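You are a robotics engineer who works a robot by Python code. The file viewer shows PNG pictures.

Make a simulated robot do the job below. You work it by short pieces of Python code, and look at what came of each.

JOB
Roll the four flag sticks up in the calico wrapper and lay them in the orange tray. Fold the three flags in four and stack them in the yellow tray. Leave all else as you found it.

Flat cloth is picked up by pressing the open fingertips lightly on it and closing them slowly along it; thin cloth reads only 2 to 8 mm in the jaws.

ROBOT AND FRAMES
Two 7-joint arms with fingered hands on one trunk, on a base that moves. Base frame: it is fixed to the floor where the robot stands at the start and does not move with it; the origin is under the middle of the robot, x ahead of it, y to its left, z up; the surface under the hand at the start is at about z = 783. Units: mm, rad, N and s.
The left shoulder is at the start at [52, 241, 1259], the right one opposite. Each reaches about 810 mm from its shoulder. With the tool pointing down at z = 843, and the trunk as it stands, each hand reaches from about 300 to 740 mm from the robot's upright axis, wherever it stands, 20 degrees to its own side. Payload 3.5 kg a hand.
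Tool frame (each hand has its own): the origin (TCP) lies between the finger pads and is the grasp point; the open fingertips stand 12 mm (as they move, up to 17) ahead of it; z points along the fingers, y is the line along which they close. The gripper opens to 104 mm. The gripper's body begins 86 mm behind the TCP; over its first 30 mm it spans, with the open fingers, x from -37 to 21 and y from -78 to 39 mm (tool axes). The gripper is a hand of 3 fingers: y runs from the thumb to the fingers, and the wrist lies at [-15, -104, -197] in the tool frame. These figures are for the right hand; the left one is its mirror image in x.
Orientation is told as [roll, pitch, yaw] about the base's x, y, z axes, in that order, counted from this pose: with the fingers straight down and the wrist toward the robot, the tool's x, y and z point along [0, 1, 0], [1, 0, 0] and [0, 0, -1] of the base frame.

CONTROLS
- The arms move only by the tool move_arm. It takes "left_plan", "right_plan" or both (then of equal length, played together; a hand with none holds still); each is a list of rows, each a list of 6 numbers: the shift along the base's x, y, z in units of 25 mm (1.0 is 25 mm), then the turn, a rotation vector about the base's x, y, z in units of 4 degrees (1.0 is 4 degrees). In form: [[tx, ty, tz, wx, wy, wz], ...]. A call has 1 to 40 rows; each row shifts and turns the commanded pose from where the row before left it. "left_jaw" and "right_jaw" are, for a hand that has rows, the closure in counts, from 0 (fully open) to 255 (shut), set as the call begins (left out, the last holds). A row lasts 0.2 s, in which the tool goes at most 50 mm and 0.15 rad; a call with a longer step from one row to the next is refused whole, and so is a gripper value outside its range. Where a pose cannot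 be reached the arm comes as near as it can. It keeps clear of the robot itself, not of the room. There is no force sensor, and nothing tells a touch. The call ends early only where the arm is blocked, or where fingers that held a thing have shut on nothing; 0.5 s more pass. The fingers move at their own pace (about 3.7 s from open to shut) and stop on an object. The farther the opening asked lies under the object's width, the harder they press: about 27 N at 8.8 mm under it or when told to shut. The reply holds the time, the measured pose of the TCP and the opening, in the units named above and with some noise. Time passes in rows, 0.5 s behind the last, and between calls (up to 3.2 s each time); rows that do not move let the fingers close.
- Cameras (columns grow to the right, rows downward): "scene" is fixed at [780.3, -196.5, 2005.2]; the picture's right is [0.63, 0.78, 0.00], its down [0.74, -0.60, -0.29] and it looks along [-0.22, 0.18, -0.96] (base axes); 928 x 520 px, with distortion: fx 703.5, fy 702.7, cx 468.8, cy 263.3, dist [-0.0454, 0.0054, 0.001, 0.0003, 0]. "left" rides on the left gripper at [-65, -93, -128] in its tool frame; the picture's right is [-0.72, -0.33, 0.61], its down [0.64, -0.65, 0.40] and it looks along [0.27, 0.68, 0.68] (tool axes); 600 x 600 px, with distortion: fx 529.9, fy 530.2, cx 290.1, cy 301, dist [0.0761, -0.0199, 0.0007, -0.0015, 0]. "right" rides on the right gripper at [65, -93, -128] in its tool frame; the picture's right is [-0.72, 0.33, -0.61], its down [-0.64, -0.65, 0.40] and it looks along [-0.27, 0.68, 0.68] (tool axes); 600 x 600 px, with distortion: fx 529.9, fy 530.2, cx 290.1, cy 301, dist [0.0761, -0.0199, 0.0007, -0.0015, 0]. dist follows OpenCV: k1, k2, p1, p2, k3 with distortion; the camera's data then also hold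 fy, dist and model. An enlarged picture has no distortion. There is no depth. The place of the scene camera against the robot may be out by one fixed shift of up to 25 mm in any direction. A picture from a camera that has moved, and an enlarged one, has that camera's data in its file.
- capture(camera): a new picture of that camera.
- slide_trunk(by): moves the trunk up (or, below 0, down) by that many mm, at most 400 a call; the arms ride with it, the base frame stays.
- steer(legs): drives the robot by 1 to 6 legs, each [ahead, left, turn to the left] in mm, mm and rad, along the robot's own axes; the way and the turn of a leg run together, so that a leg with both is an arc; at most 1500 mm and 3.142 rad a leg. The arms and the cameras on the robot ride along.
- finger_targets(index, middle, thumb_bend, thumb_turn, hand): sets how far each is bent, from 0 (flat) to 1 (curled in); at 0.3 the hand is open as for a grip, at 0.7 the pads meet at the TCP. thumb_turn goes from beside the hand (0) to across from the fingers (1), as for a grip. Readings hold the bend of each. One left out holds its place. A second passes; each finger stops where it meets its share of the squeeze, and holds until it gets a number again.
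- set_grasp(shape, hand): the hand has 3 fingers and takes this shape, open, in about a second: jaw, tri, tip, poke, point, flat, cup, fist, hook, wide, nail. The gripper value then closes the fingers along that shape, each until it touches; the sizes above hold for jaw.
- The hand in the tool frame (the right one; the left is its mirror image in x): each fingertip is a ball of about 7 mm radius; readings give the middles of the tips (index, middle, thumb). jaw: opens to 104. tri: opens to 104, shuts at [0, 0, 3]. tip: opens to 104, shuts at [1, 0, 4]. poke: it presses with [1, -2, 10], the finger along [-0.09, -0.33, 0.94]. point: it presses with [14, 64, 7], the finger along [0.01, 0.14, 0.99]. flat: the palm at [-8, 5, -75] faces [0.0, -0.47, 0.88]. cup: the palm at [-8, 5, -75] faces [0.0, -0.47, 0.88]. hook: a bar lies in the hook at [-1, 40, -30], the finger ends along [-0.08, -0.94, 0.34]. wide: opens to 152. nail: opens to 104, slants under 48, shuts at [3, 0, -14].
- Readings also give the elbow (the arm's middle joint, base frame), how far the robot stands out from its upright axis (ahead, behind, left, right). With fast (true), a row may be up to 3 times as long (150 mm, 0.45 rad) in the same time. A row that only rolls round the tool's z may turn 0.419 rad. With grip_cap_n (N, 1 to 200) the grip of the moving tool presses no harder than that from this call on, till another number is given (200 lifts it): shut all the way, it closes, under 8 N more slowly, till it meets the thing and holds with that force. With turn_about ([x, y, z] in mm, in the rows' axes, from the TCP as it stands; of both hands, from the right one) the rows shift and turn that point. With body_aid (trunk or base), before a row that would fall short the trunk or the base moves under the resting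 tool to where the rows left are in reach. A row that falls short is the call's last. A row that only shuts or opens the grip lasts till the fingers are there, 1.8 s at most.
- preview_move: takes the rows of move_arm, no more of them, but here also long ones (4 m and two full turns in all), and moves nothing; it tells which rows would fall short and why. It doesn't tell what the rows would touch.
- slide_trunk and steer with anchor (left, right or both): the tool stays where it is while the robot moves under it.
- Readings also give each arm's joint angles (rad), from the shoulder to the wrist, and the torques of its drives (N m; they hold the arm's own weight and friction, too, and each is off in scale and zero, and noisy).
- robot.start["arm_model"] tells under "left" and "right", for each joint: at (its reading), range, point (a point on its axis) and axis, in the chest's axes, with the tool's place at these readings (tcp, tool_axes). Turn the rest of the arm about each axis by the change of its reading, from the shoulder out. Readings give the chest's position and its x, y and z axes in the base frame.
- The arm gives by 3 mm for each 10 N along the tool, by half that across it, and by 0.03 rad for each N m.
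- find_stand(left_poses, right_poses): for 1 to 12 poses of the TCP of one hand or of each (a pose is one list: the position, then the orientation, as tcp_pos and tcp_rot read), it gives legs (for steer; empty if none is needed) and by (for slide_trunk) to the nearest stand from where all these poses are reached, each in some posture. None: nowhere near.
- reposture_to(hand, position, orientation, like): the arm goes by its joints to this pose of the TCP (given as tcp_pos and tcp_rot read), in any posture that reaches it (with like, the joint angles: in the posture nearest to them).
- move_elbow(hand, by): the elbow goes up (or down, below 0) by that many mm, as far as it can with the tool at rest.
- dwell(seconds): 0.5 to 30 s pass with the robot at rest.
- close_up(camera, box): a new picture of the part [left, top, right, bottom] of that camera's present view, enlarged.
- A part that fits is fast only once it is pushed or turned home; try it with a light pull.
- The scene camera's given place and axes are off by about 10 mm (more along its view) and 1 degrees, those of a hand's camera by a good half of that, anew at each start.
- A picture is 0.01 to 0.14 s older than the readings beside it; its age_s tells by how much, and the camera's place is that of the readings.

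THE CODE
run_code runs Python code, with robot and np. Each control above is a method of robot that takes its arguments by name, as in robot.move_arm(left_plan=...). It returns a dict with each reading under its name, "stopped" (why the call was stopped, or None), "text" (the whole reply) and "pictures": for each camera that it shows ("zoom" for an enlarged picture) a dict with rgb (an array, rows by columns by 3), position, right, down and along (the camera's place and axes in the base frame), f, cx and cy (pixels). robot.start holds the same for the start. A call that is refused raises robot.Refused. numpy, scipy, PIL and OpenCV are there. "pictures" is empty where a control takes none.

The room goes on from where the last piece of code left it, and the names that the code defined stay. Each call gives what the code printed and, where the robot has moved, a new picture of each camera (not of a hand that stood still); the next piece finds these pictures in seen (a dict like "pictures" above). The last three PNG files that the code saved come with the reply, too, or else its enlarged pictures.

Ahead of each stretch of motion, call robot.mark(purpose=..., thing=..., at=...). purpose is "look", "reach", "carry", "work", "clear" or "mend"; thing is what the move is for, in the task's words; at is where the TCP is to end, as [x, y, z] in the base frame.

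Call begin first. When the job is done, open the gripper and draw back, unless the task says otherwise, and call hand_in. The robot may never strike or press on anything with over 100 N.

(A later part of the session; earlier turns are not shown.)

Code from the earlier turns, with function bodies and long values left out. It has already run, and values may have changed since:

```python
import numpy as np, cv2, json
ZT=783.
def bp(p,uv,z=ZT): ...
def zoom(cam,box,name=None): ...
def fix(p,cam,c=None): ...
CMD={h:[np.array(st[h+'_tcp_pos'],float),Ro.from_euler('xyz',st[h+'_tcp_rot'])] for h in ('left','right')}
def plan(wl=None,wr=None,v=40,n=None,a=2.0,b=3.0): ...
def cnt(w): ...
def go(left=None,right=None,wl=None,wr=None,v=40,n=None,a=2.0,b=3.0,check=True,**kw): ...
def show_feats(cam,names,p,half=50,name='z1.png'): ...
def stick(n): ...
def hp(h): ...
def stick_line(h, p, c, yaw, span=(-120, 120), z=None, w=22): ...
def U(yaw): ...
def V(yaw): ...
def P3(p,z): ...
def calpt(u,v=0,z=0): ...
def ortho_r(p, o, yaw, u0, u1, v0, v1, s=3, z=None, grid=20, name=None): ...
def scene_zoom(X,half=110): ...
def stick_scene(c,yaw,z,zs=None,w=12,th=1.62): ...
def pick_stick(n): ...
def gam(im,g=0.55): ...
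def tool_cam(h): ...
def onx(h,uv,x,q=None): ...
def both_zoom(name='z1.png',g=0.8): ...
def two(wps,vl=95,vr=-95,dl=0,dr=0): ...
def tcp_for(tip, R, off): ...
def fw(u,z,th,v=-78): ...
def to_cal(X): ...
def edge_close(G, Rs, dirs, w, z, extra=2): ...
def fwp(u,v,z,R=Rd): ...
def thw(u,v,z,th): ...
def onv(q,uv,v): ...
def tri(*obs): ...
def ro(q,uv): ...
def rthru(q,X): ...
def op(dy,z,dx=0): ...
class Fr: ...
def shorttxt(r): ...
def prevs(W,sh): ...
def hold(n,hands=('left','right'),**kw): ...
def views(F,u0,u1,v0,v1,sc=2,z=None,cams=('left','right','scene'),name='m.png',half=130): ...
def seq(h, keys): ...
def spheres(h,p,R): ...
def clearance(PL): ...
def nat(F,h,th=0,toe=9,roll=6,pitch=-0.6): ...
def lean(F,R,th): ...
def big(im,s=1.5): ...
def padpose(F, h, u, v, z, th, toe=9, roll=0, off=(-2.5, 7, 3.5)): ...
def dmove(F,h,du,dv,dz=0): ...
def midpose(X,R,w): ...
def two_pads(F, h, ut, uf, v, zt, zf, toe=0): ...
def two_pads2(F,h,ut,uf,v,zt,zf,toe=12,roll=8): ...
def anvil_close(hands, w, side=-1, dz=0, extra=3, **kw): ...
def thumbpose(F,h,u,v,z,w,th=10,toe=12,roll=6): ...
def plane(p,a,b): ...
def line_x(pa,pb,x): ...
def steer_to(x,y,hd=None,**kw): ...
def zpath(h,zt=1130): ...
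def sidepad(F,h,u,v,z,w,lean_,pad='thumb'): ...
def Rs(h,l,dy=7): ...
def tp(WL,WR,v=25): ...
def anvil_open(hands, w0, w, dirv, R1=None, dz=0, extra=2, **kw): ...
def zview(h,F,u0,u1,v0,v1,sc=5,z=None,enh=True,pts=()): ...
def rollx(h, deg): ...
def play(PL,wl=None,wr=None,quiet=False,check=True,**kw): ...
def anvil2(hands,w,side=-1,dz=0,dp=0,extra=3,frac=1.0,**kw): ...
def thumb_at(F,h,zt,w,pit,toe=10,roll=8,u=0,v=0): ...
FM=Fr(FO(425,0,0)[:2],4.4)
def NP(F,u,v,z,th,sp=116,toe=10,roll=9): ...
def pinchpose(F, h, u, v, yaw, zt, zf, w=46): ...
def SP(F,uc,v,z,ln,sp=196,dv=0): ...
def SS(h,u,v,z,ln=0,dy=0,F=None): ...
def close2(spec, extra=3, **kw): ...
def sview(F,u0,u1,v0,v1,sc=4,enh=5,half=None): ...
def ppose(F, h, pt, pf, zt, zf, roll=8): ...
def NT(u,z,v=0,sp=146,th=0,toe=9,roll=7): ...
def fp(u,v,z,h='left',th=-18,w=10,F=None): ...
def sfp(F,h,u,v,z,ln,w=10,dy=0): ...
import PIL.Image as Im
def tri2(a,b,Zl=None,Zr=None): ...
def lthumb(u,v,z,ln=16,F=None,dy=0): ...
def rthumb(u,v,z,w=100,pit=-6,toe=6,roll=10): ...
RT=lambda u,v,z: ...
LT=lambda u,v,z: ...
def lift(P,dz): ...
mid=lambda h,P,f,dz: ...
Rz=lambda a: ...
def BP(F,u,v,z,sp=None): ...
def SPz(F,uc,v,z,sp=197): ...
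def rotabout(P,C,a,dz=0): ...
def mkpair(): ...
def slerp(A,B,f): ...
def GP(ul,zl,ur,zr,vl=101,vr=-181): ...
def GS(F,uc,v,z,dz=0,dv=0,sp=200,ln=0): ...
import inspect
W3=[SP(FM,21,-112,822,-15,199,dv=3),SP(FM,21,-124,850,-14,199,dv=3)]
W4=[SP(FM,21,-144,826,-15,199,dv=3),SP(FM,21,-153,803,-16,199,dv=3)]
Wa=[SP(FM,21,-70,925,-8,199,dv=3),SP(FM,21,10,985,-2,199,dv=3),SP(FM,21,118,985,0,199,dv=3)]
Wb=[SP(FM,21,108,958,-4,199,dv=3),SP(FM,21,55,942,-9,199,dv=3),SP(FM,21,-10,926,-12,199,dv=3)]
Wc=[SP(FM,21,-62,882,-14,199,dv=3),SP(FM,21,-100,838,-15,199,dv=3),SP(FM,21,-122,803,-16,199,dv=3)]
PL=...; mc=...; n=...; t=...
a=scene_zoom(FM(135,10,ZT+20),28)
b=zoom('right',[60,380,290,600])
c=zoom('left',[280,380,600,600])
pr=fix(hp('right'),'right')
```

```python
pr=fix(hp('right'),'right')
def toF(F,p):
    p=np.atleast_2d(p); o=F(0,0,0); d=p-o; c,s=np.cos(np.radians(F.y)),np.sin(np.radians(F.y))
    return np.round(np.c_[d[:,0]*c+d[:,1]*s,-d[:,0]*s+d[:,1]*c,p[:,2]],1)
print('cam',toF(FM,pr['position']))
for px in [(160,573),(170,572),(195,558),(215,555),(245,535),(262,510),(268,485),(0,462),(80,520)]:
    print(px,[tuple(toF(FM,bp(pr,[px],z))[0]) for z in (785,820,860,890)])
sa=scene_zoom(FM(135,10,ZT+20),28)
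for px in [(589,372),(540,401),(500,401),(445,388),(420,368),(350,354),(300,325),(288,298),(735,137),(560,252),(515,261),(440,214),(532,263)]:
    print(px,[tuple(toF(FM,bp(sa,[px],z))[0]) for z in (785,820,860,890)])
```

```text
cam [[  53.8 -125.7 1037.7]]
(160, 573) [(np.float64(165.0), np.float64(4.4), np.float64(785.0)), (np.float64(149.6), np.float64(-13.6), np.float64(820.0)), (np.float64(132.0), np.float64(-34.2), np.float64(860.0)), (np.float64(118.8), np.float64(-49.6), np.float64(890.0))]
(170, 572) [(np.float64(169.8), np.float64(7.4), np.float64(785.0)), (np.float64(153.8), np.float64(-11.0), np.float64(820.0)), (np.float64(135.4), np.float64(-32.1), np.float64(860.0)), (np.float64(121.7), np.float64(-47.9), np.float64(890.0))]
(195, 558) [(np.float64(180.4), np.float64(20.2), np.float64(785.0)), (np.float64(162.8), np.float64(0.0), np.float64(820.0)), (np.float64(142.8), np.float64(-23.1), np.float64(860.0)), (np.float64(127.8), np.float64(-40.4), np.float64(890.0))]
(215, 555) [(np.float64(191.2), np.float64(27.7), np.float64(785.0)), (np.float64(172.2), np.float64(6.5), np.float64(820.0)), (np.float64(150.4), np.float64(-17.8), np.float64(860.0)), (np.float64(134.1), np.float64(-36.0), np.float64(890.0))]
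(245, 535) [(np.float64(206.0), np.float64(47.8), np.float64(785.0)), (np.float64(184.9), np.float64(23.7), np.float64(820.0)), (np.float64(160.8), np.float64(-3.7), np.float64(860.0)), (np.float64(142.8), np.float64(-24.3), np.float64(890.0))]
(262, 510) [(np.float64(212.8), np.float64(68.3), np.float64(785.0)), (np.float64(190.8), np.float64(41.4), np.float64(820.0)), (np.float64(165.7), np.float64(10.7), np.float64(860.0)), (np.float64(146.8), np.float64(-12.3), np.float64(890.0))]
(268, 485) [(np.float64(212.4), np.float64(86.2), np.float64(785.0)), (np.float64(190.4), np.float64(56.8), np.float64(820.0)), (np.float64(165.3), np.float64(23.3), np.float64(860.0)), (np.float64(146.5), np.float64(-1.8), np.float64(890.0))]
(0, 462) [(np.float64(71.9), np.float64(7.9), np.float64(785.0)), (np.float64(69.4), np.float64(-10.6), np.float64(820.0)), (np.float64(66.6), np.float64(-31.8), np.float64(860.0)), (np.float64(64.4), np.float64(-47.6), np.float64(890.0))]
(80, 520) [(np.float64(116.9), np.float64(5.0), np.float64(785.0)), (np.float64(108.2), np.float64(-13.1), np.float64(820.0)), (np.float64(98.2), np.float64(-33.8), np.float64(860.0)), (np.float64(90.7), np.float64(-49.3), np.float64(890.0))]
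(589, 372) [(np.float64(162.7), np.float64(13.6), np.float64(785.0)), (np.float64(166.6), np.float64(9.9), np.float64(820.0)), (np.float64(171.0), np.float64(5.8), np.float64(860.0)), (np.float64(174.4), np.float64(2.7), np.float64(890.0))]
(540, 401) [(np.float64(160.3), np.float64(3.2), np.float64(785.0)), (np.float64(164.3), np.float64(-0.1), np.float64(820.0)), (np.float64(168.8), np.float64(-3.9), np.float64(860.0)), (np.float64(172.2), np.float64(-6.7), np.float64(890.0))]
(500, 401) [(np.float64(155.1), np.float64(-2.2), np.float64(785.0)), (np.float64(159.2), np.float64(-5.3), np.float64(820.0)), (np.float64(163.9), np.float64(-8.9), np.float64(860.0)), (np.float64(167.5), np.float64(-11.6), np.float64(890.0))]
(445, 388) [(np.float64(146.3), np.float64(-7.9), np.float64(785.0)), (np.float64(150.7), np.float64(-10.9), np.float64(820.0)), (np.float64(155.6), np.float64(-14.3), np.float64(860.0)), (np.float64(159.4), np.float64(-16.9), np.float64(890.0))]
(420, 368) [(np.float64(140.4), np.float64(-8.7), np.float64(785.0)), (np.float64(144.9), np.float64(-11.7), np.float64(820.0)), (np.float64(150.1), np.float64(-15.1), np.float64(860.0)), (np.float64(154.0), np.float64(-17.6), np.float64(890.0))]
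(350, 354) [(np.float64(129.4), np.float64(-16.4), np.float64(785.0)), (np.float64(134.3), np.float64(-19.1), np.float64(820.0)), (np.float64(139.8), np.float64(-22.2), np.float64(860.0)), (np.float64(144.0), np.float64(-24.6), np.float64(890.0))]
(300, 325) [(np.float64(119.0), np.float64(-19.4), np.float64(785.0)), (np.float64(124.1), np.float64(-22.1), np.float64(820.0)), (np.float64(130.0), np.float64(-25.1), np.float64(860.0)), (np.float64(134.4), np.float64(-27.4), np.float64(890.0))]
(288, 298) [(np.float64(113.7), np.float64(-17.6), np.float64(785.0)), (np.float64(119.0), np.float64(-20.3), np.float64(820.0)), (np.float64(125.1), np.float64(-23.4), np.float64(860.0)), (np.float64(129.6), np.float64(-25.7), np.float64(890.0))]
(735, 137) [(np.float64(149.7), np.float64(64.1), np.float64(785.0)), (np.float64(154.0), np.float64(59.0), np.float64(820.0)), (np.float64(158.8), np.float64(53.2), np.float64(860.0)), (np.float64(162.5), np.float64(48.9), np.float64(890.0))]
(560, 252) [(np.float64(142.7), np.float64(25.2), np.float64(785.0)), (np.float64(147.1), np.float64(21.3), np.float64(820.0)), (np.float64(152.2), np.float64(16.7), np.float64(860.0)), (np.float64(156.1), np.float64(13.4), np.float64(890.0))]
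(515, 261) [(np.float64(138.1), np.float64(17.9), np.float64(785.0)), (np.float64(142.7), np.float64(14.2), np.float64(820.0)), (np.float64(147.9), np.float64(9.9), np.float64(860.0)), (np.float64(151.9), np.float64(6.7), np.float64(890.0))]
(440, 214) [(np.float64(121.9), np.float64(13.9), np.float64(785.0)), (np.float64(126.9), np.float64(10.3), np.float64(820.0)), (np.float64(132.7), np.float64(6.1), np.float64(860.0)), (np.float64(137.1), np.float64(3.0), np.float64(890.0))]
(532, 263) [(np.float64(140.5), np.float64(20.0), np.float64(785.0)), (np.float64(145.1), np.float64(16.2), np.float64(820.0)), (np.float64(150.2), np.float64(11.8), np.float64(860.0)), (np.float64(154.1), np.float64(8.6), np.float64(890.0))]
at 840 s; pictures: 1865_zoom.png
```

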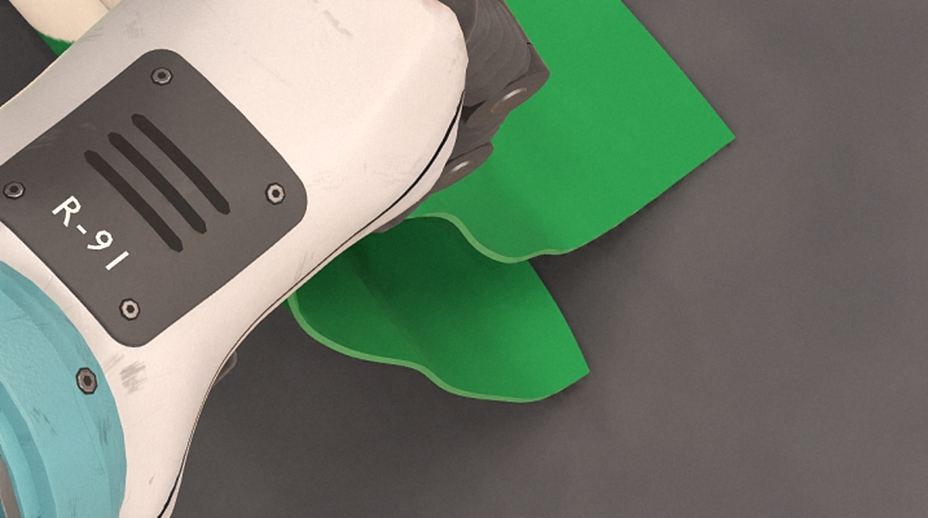

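```python
Wa=[SP(FM,21,-62,980,-6,199,dv=3),SP(FM,21,-142,985,0,199,dv=5)]
Wb=[SP(FM,21,-134,957,4,199,dv=6),SP(FM,21,-82,940,9,199,dv=7),SP(FM,21,-18,920,12,199,dv=8)]
Wc=[SP(FM,21,34,880,14,199,dv=8),SP(FM,21,72,838,15,199,dv=8),SP(FM,21,96,803,16,199,dv=8)]
PL,n,t,mc=tp([w[0] for w in Wa+Wb+Wc],[w[1] for w in Wa+Wb+Wc],v=25); print(n,t,mc)
ok=(t=='OK' and mc>5)
if ok:
    robot.mark(purpose='mend',thing='green flag, first fold laid anew',at=[float(x) for x in Wc[-1][1][0]])
    PL,n,t,mc=tp([w[0] for w in Wa],[w[1] for w in Wa],v=22)
    r=play(PL)
    PL,n,t,mc=tp([w[0] for w in Wb],[w[1] for w in Wb],v=18)
    print(n,t,mc)
    if t=='OK':
        r=play(PL)
    im=sview(FM,-150,190,-200,160,sc=3,enh=3)
    Im.fromarray(im).save('a.png')
```

```text
22 OK 96
left t=842.0 [ 404.1 -260.   985.2] rpy [ -0.    0.2 -85.6] err [ 0.4 -0.   0.2] w 0.0 tips [[397.8, -258.5, 982.4], [416.8, -261.9, 979.0], [408.9, -251.8, 982.0]] elbow [413.0, 112.0, 1101.0]
right t=842.0 [ 601.3 -238.9  984.2] rpy [-0.1 -0.1 94.3] err [-0.4  0.8 -0.8] w 0.0 tips [[591.5, -240.1, 981.2], [613.3, -238.7, 980.7], [602.4, -248.9, 981.1]] elbow [413.0, -518.0, 1128.0]
11 OK 97
left t=845.0 [ 394.4 -137.2  920.3] rpy [  0.  -12.  -85.5] err [0.1 0.7 0.3] w 0.0 tips [[387.9, -136.0, 917.9], [407.2, -140.3, 914.8], [399.2, -129.8, 915.6]] elbow [343.0, 273.0, 1028.0]
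right t=845.0 [ 591.5 -113.4  919.4] rpy [-0.1 11.8 94.4] err [-0.6  1.2 -0.6] w 0.0 tips [[581.7, -115.3, 916.5], [603.6, -113.9, 916.1], [592.6, -123.9, 918.4]] elbow [450.0, -403.0, 1121.0]
at 845 s; pictures: scene, right, left, a.png
```

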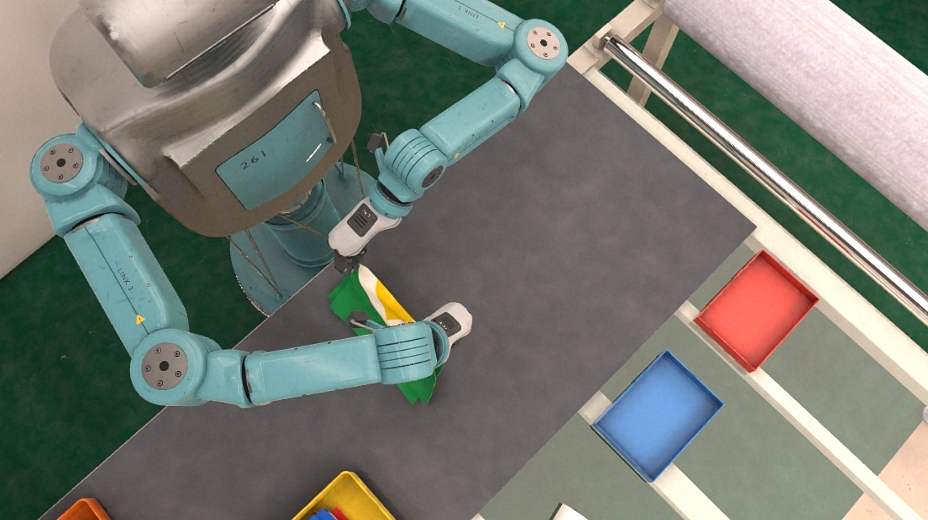

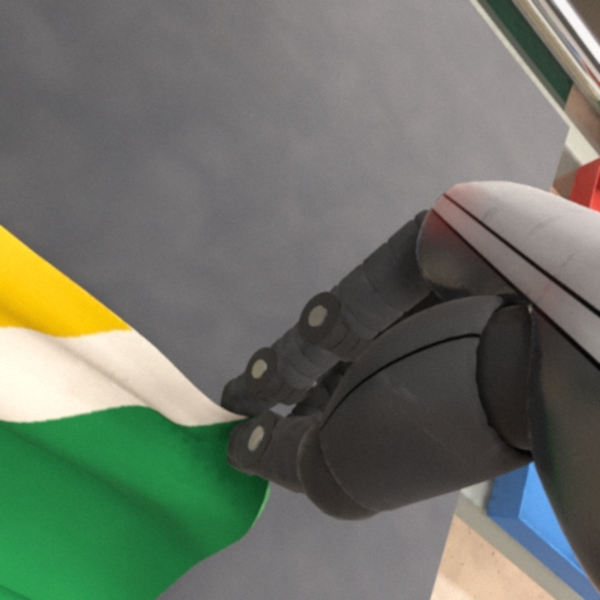

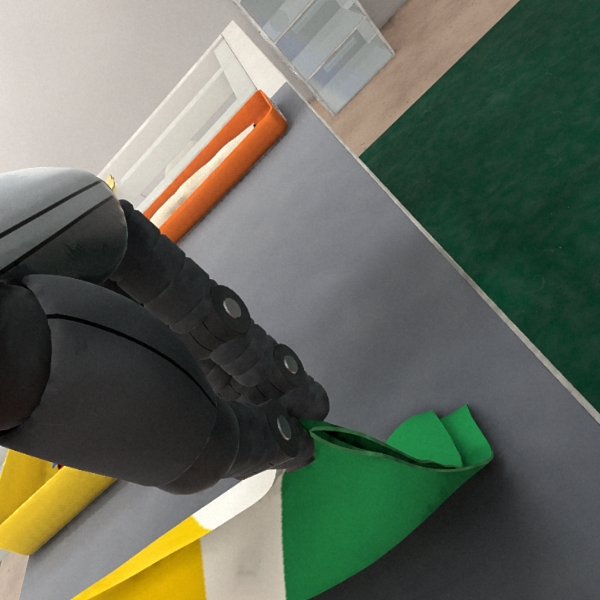

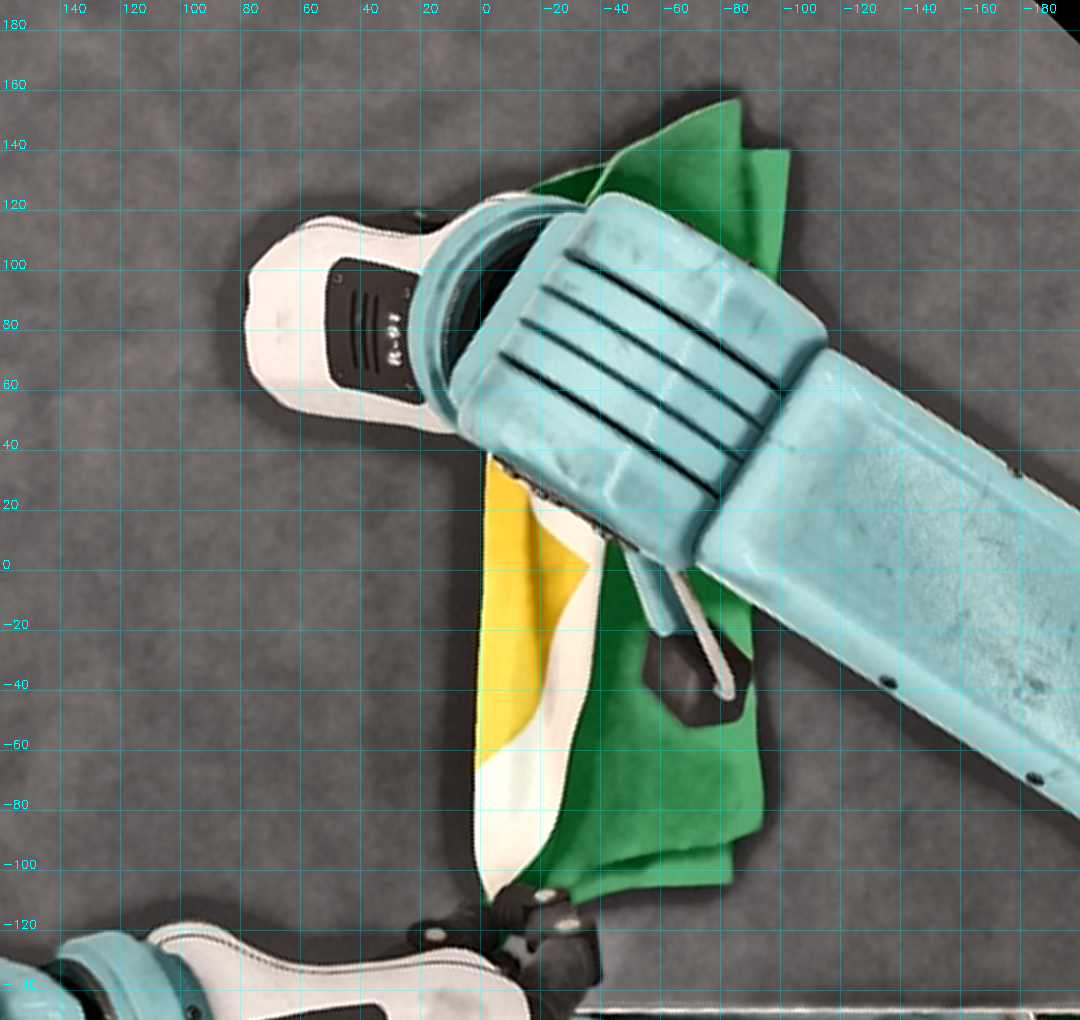

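```python
Wc=[SP(FM,21,32,880,14,199,dv=10),SP(FM,21,70,838,15,199,dv=12),SP(FM,21,94,804,16,199,dv=12)]
PL,n,t,mc=tp([w[0] for w in Wc],[w[1] for w in Wc],v=18); print(n,t,mc)
if t=='OK' and mc>5:
    robot.mark(purpose='work',thing='green flag, first fold',at=[float(x) for x in Wc[-1][1][0]])
    r=play(PL)
    im=sview(FM,-150,190,-160,200,sc=3,enh=3)
    Im.fromarray(im).save('a.png')
```

```text
12 OK 95
left t=848.0 [385.5 -29.  807.3] rpy [  0.4 -16.  -85.6] err [-0.3 -0.8  3.3] w 0.0 tips [[379.0, -27.9, 804.7], [398.4, -33.1, 802.9], [390.4, -22.0, 802.1]] elbow [235.0, 357.0, 1012.0]
right t=848.0 [ 5.826e+02 -1.000e-01  8.037e+02] rpy [-0.1 15.8 94.5] err [-0.7  0.9 -0.3] w 0.0 tips [[572.8, -2.2, 800.9], [594.7, -0.8, 800.5], [583.7, -10.6, 803.5]] elbow [421.0, -254.0, 1069.0]
at 848 s; pictures: scene, right, left, a.png
```

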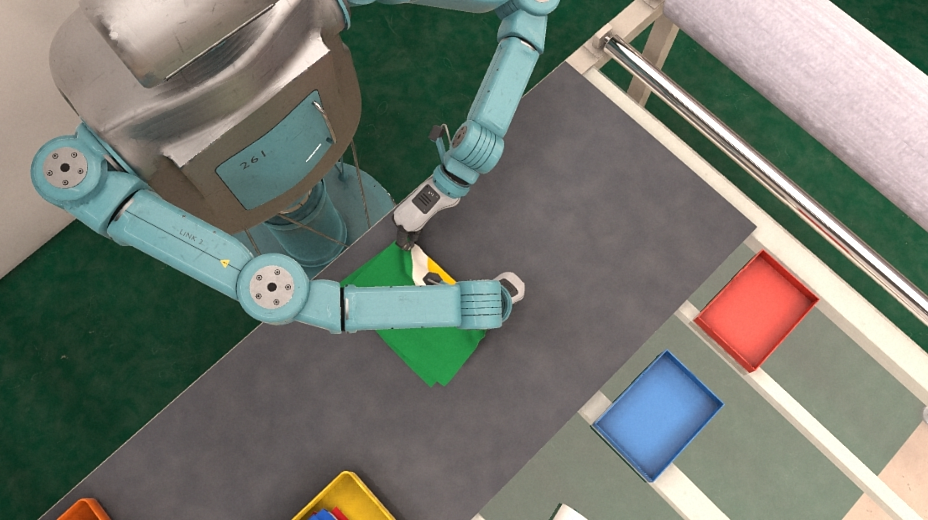

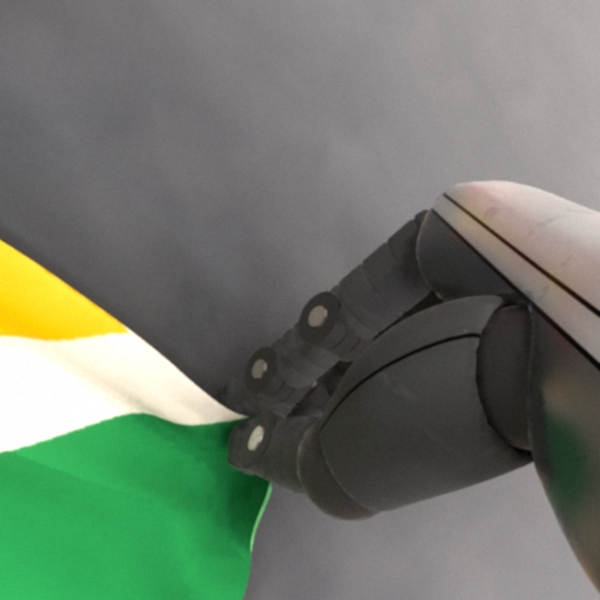

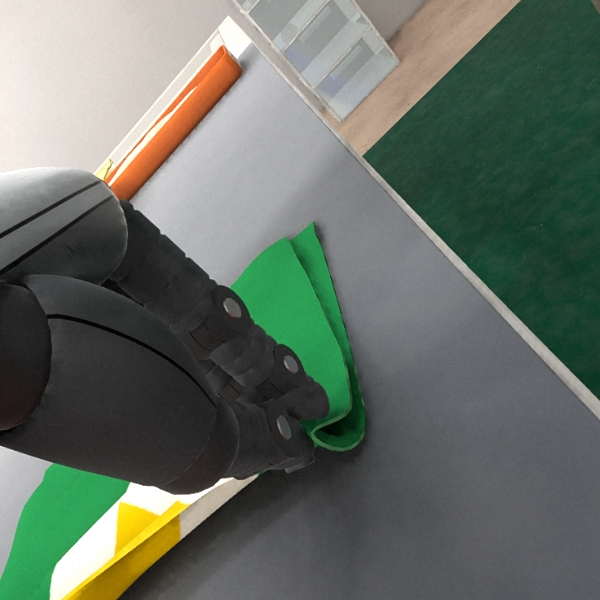

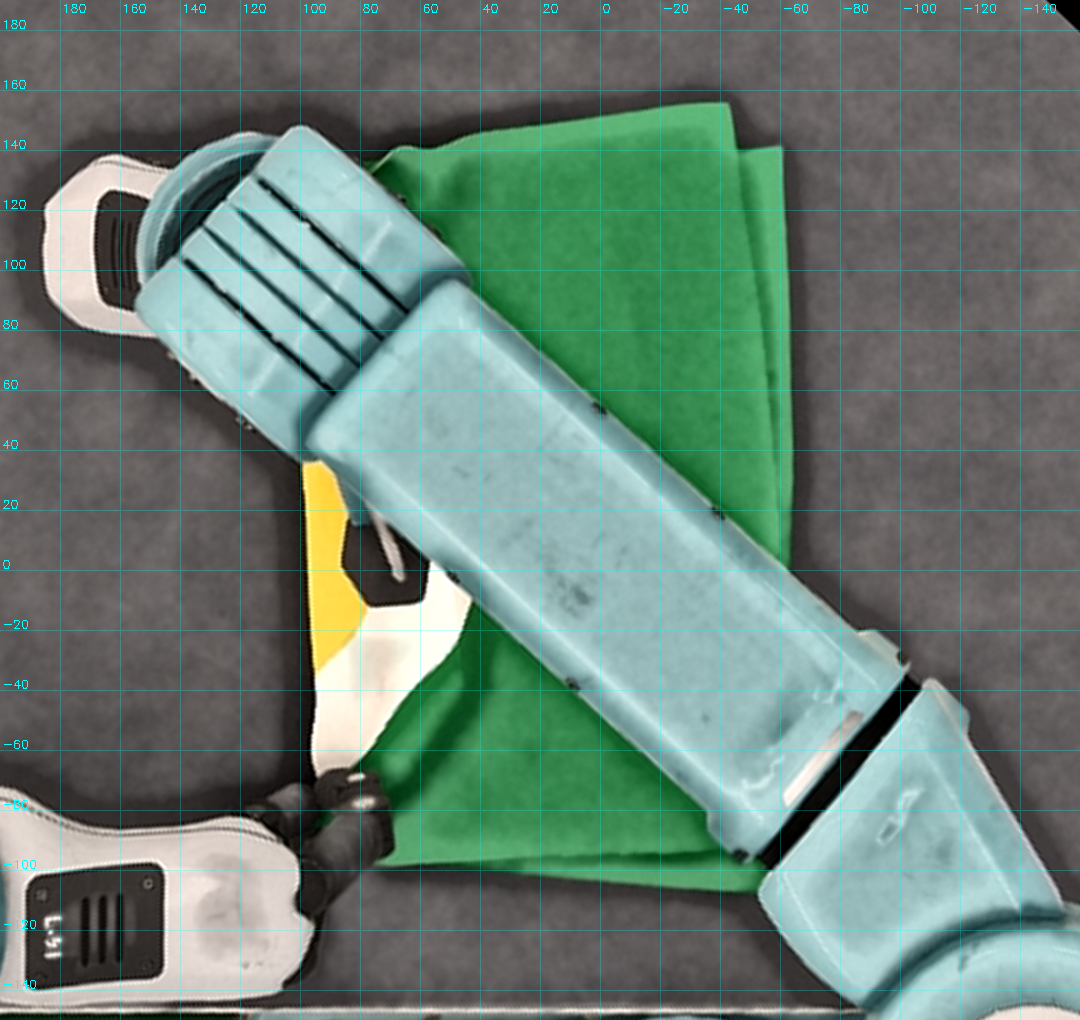

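```python
vv=(FM(0,1,0)-FM(0,0,0))
robot.mark(purpose='clear',thing='green flag',at=[float(x) for x in CMD['right'][0]+vv*10+[0,0,45]])
PL={}
for h in ('left','right'):
    p,R=CMD[h]; dz=3 if h=='left' else 1
    PL[h]=seq(h,[(4,p+vv*10+[0,0,dz],R),(1,p+vv*10+[0,0,dz+1],R),(3,p+vv*10+[0,0,38],R)])
r=play(PL,wl=26,wr=26)
Hl=lift(pinchpose(FM,'left',-66,-25,-90,791.3,790.5,w=26),60); Hr=lift(pinchpose(FM,'right',105,-15,90,791.3,790.5,w=26),60)
robot.mark(purpose='reach',thing='green flag, top layer',at=[float(x) for x in Hr[0]])
r=go(left=[Hl],right=[Hr],v=28)
im=sview(FM,-150,190,-160,200,sc=3,enh=3)
Im.fromarray(im).save('a.png')
```

```text
left t=850.1 [384.9 -17.9 842.6] rpy [  0.1 -16.1 -85.5] err [-0.2  0.3  0.6] w 28.4 tips [[380.2, -38.8, 845.0], [397.1, -37.5, 844.8], [382.7, 2.3, 833.5]] elbow [230.0, 368.0, 1029.0]
right t=850.1 [582.   10.5 841.8] rpy [-0.1 15.8 94.4] err [-0.6  1.5 -0.2] w 24.2 tips [[575.0, 27.9, 832.9], [591.0, 29.0, 832.0], [584.4, -10.6, 845.0]] elbow [424.0, -250.0, 1088.0]
left t=852.2 [ 407.2 -139.6  854.8] rpy [  0.    0.7 -85.7] err [0.2 0.3 0.2] w 28.4 tips [[402.4, -160.3, 851.2], [419.3, -159.0, 851.0], [405.0, -117.7, 852.0]] elbow [362.0, 236.0, 1017.0]
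right t=852.2 [ 576.  -115.7  853.6] rpy [-0.1  0.9 94.4] err [-0.7  1.1 -1. ] w 24.2 tips [[568.9, -96.7, 849.6], [584.9, -95.3, 848.7], [578.4, -136.9, 851.2]] elbow [435.0, -442.0, 1067.0]
at 852 s; pictures: scene, right, left, a.png
```

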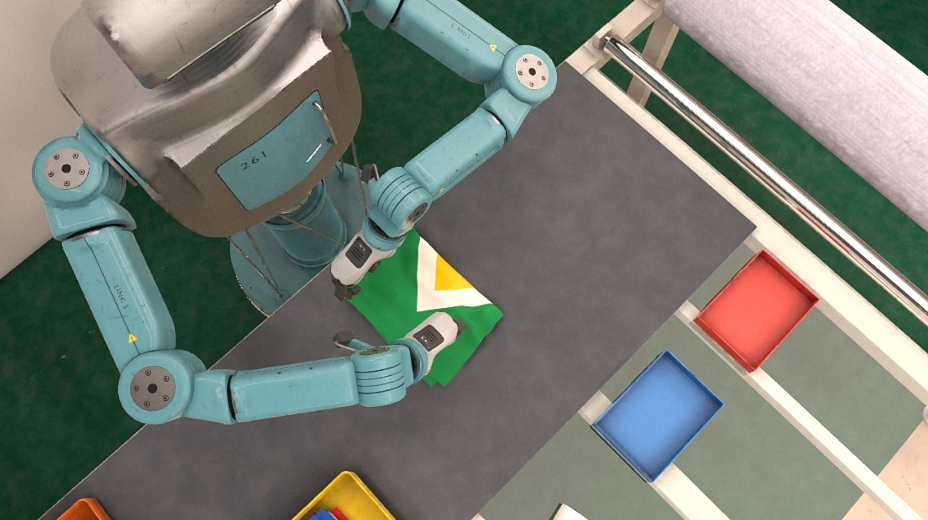

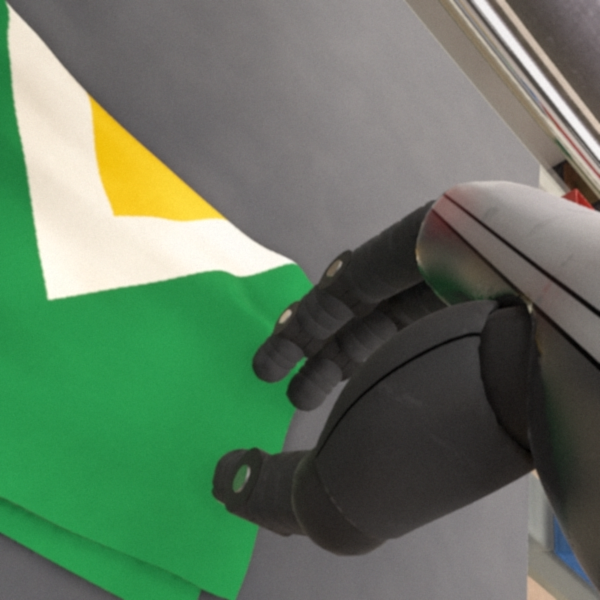

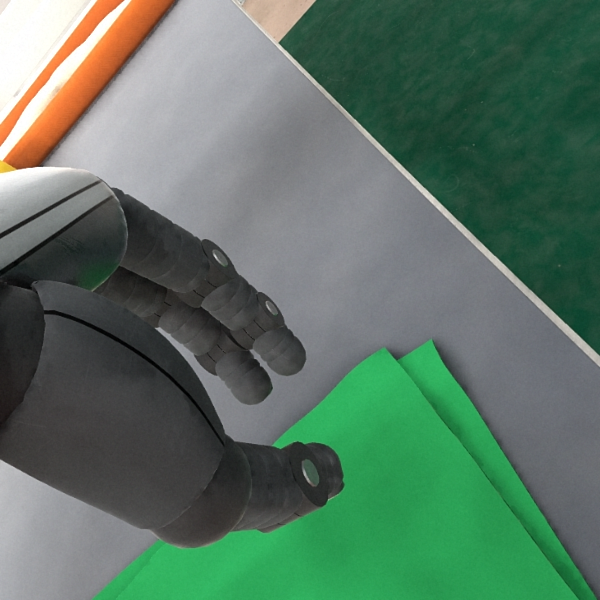

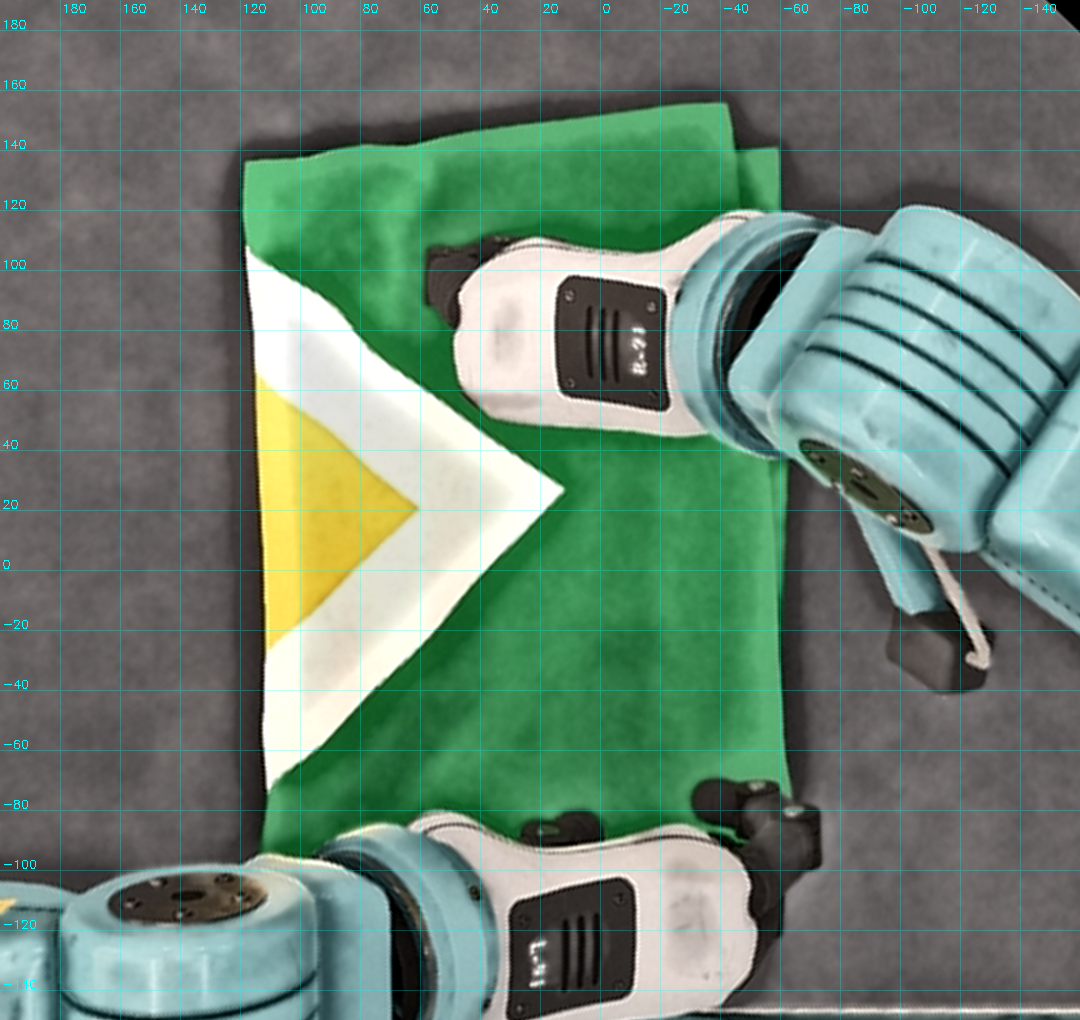

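```python
a=zview('left',FM,-130,10,-100,40,sc=6,z=785); Im.fromarray(a).save('a.png')
b=zview('right',FM,-20,170,-80,130,sc=4,z=785); Im.fromarray(b).save('b.png')
c=sview(FM,-130,170,-90,140,sc=4,enh=8); Im.fromarray(c).save('c.png')
```

```text
at 852 s; pictures: a.png, b.png, c.png
```

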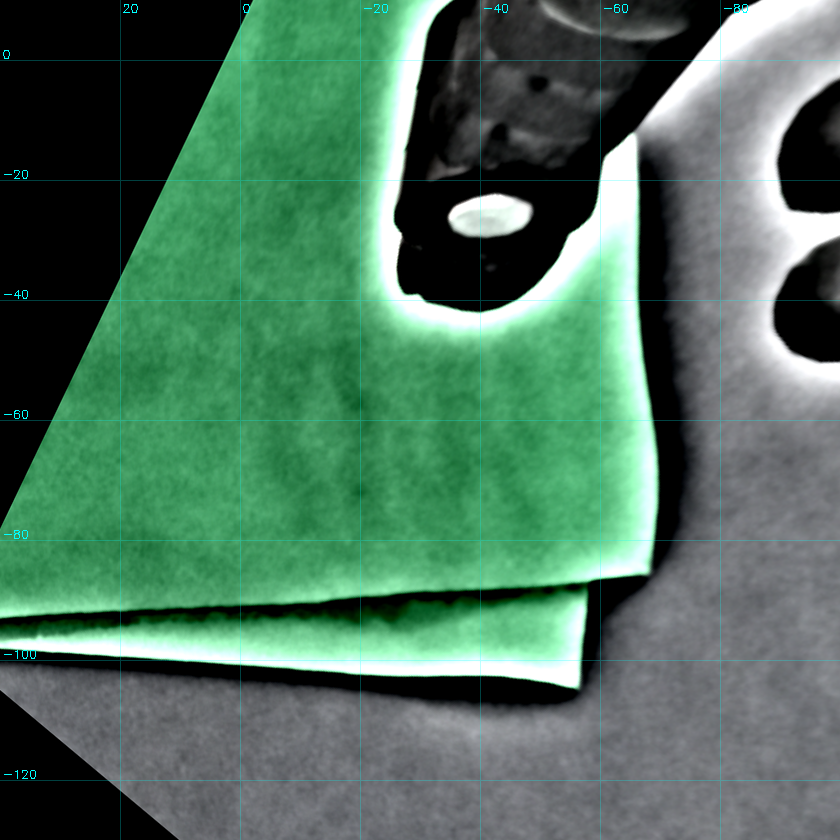

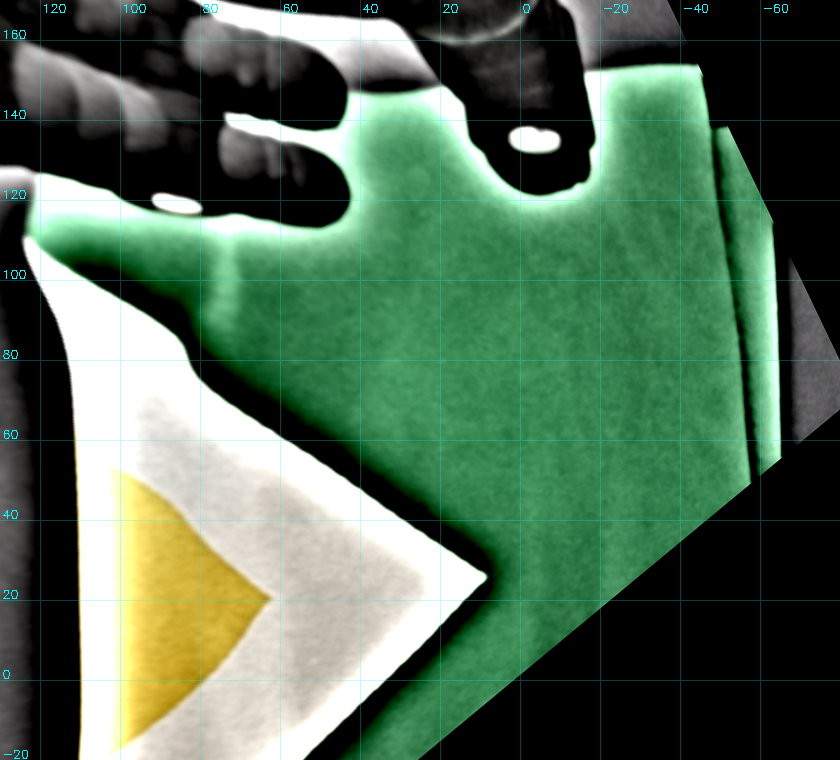

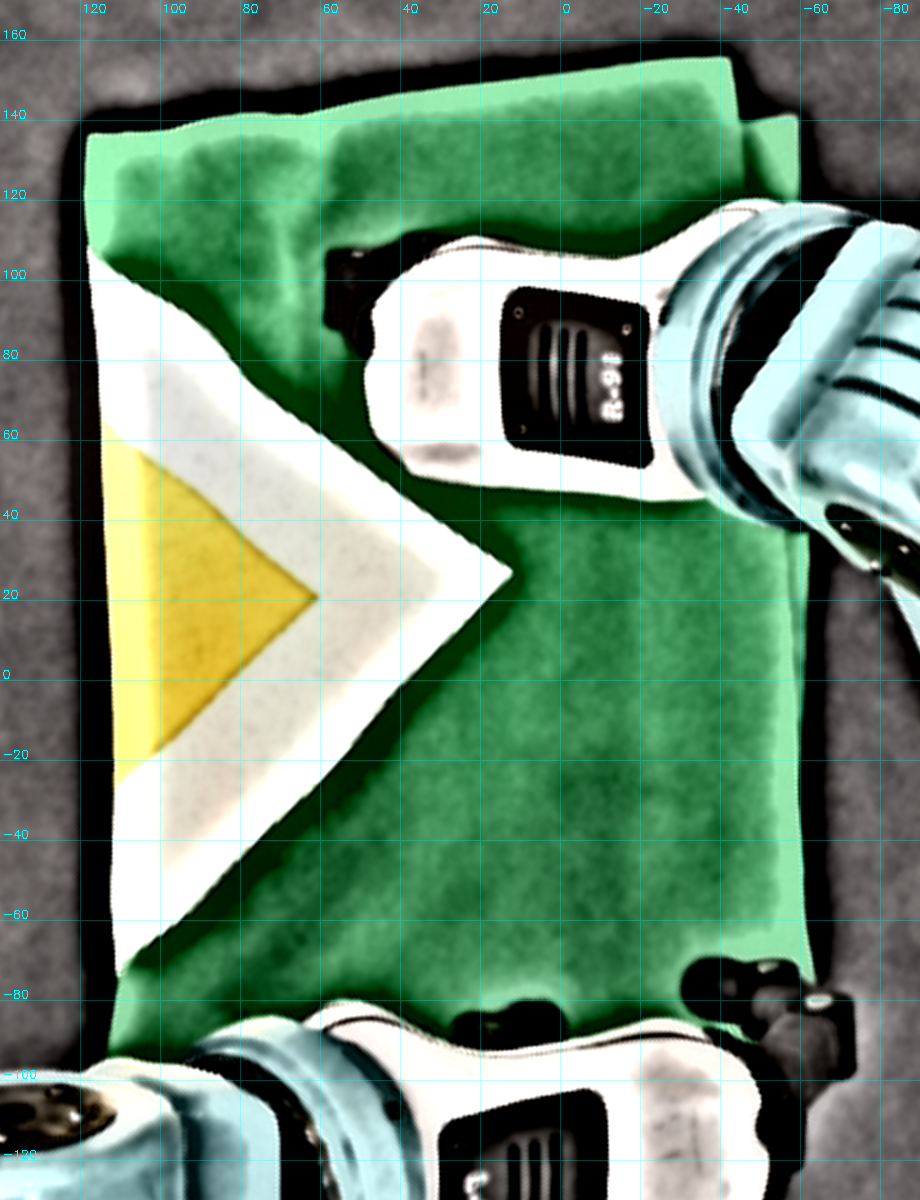

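```python
Ql=pinchpose(FM,'left',-64,14,-87,792.2,791.3,w=26); Qr=pinchpose(FM,'right',110,-14,93,791.3,790.5,w=26)
robot.mark(purpose='reach',thing='green flag, top layer',at=[float(x) for x in Qr[0]])
r=go(left=[lift(Ql,14),Ql],right=[lift(Qr,14),Qr],v=16)
```

```text
left t=854.3 [ 405.8 -101.   796.5] rpy [ -0.3   0.8 -82.8] err [-0.2 -0.1  1. ] w 25.4 tips [[402.6, -119.3, 792.5], [418.9, -119.8, 793.0], [403.5, -84.2, 794.6]] elbow [327.0, 270.0, 994.0]
right t=854.3 [ 581.  -114.6  795.8] rpy [ 0.   0.8 97.1] err [-0.6  0.8  1.2] w 24.4 tips [[573.0, -95.9, 791.8], [588.9, -93.8, 790.9], [584.4, -135.7, 793.4]] elbow [430.0, -425.0, 1035.0]
at 854 s; pictures: scene, right, left
```

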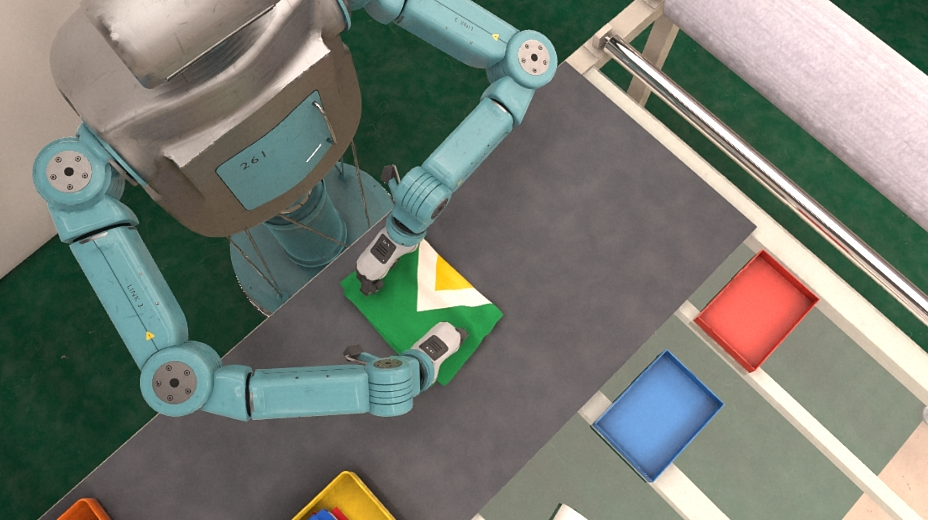

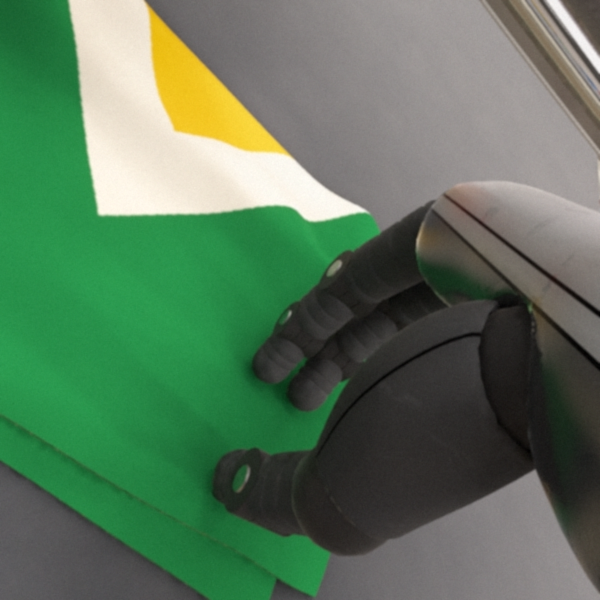

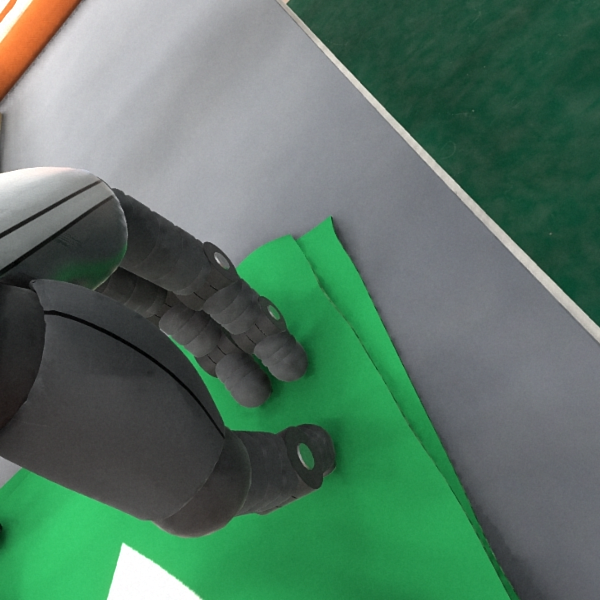

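```python
C=FM(105,100,0)
Ql2=lift(Ql,-0.7)
robot.mark(purpose='work',thing='green flag, square the top layer',at=[float(x) for x in rotabout(Qr,C,-7.5)[0]])
PL={'left':[Ql2]+[rotabout(Ql2,C,a) for a in np.linspace(-0.6,-7.5,9)],'right':[Qr]+[rotabout(Qr,C,a) for a in np.linspace(-0.6,-7.5,9)]}
r=play(PL)
a=zview('left',FM,-130,10,-100,60,sc=5,z=785); Im.fromarray(a).save('a.png')
b=zview('right',FM,-20,170,-80,130,sc=4,z=785); Im.fromarray(b).save('b.png')
c=sview(FM,-130,170,-90,140,sc=4,enh=6); Im.fromarray(c).save('c.png')
```

```text
left t=857.0 [395.1 -79.5 796.5] rpy [  0.1   0.7 -90.2] err [ 0.6 -0.6  1.8] w 23.2 tips [[389.6, -97.2, 792.5], [406.9, -97.8, 794.3], [395.2, -61.3, 794.5]] elbow [319.0, 287.0, 1003.0]
right t=857.0 [ 566.7 -114.8  795.6] rpy [-0.3  0.8 90. ] err [-0.   1.4  1. ] w 26.4 tips [[561.1, -95.3, 791.6], [577.1, -95.2, 790.8], [567.5, -136.1, 793.2]] elbow [426.0, -445.0, 1040.0]
at 857 s; pictures: scene, right, left, a.png, b.png, c.png
```

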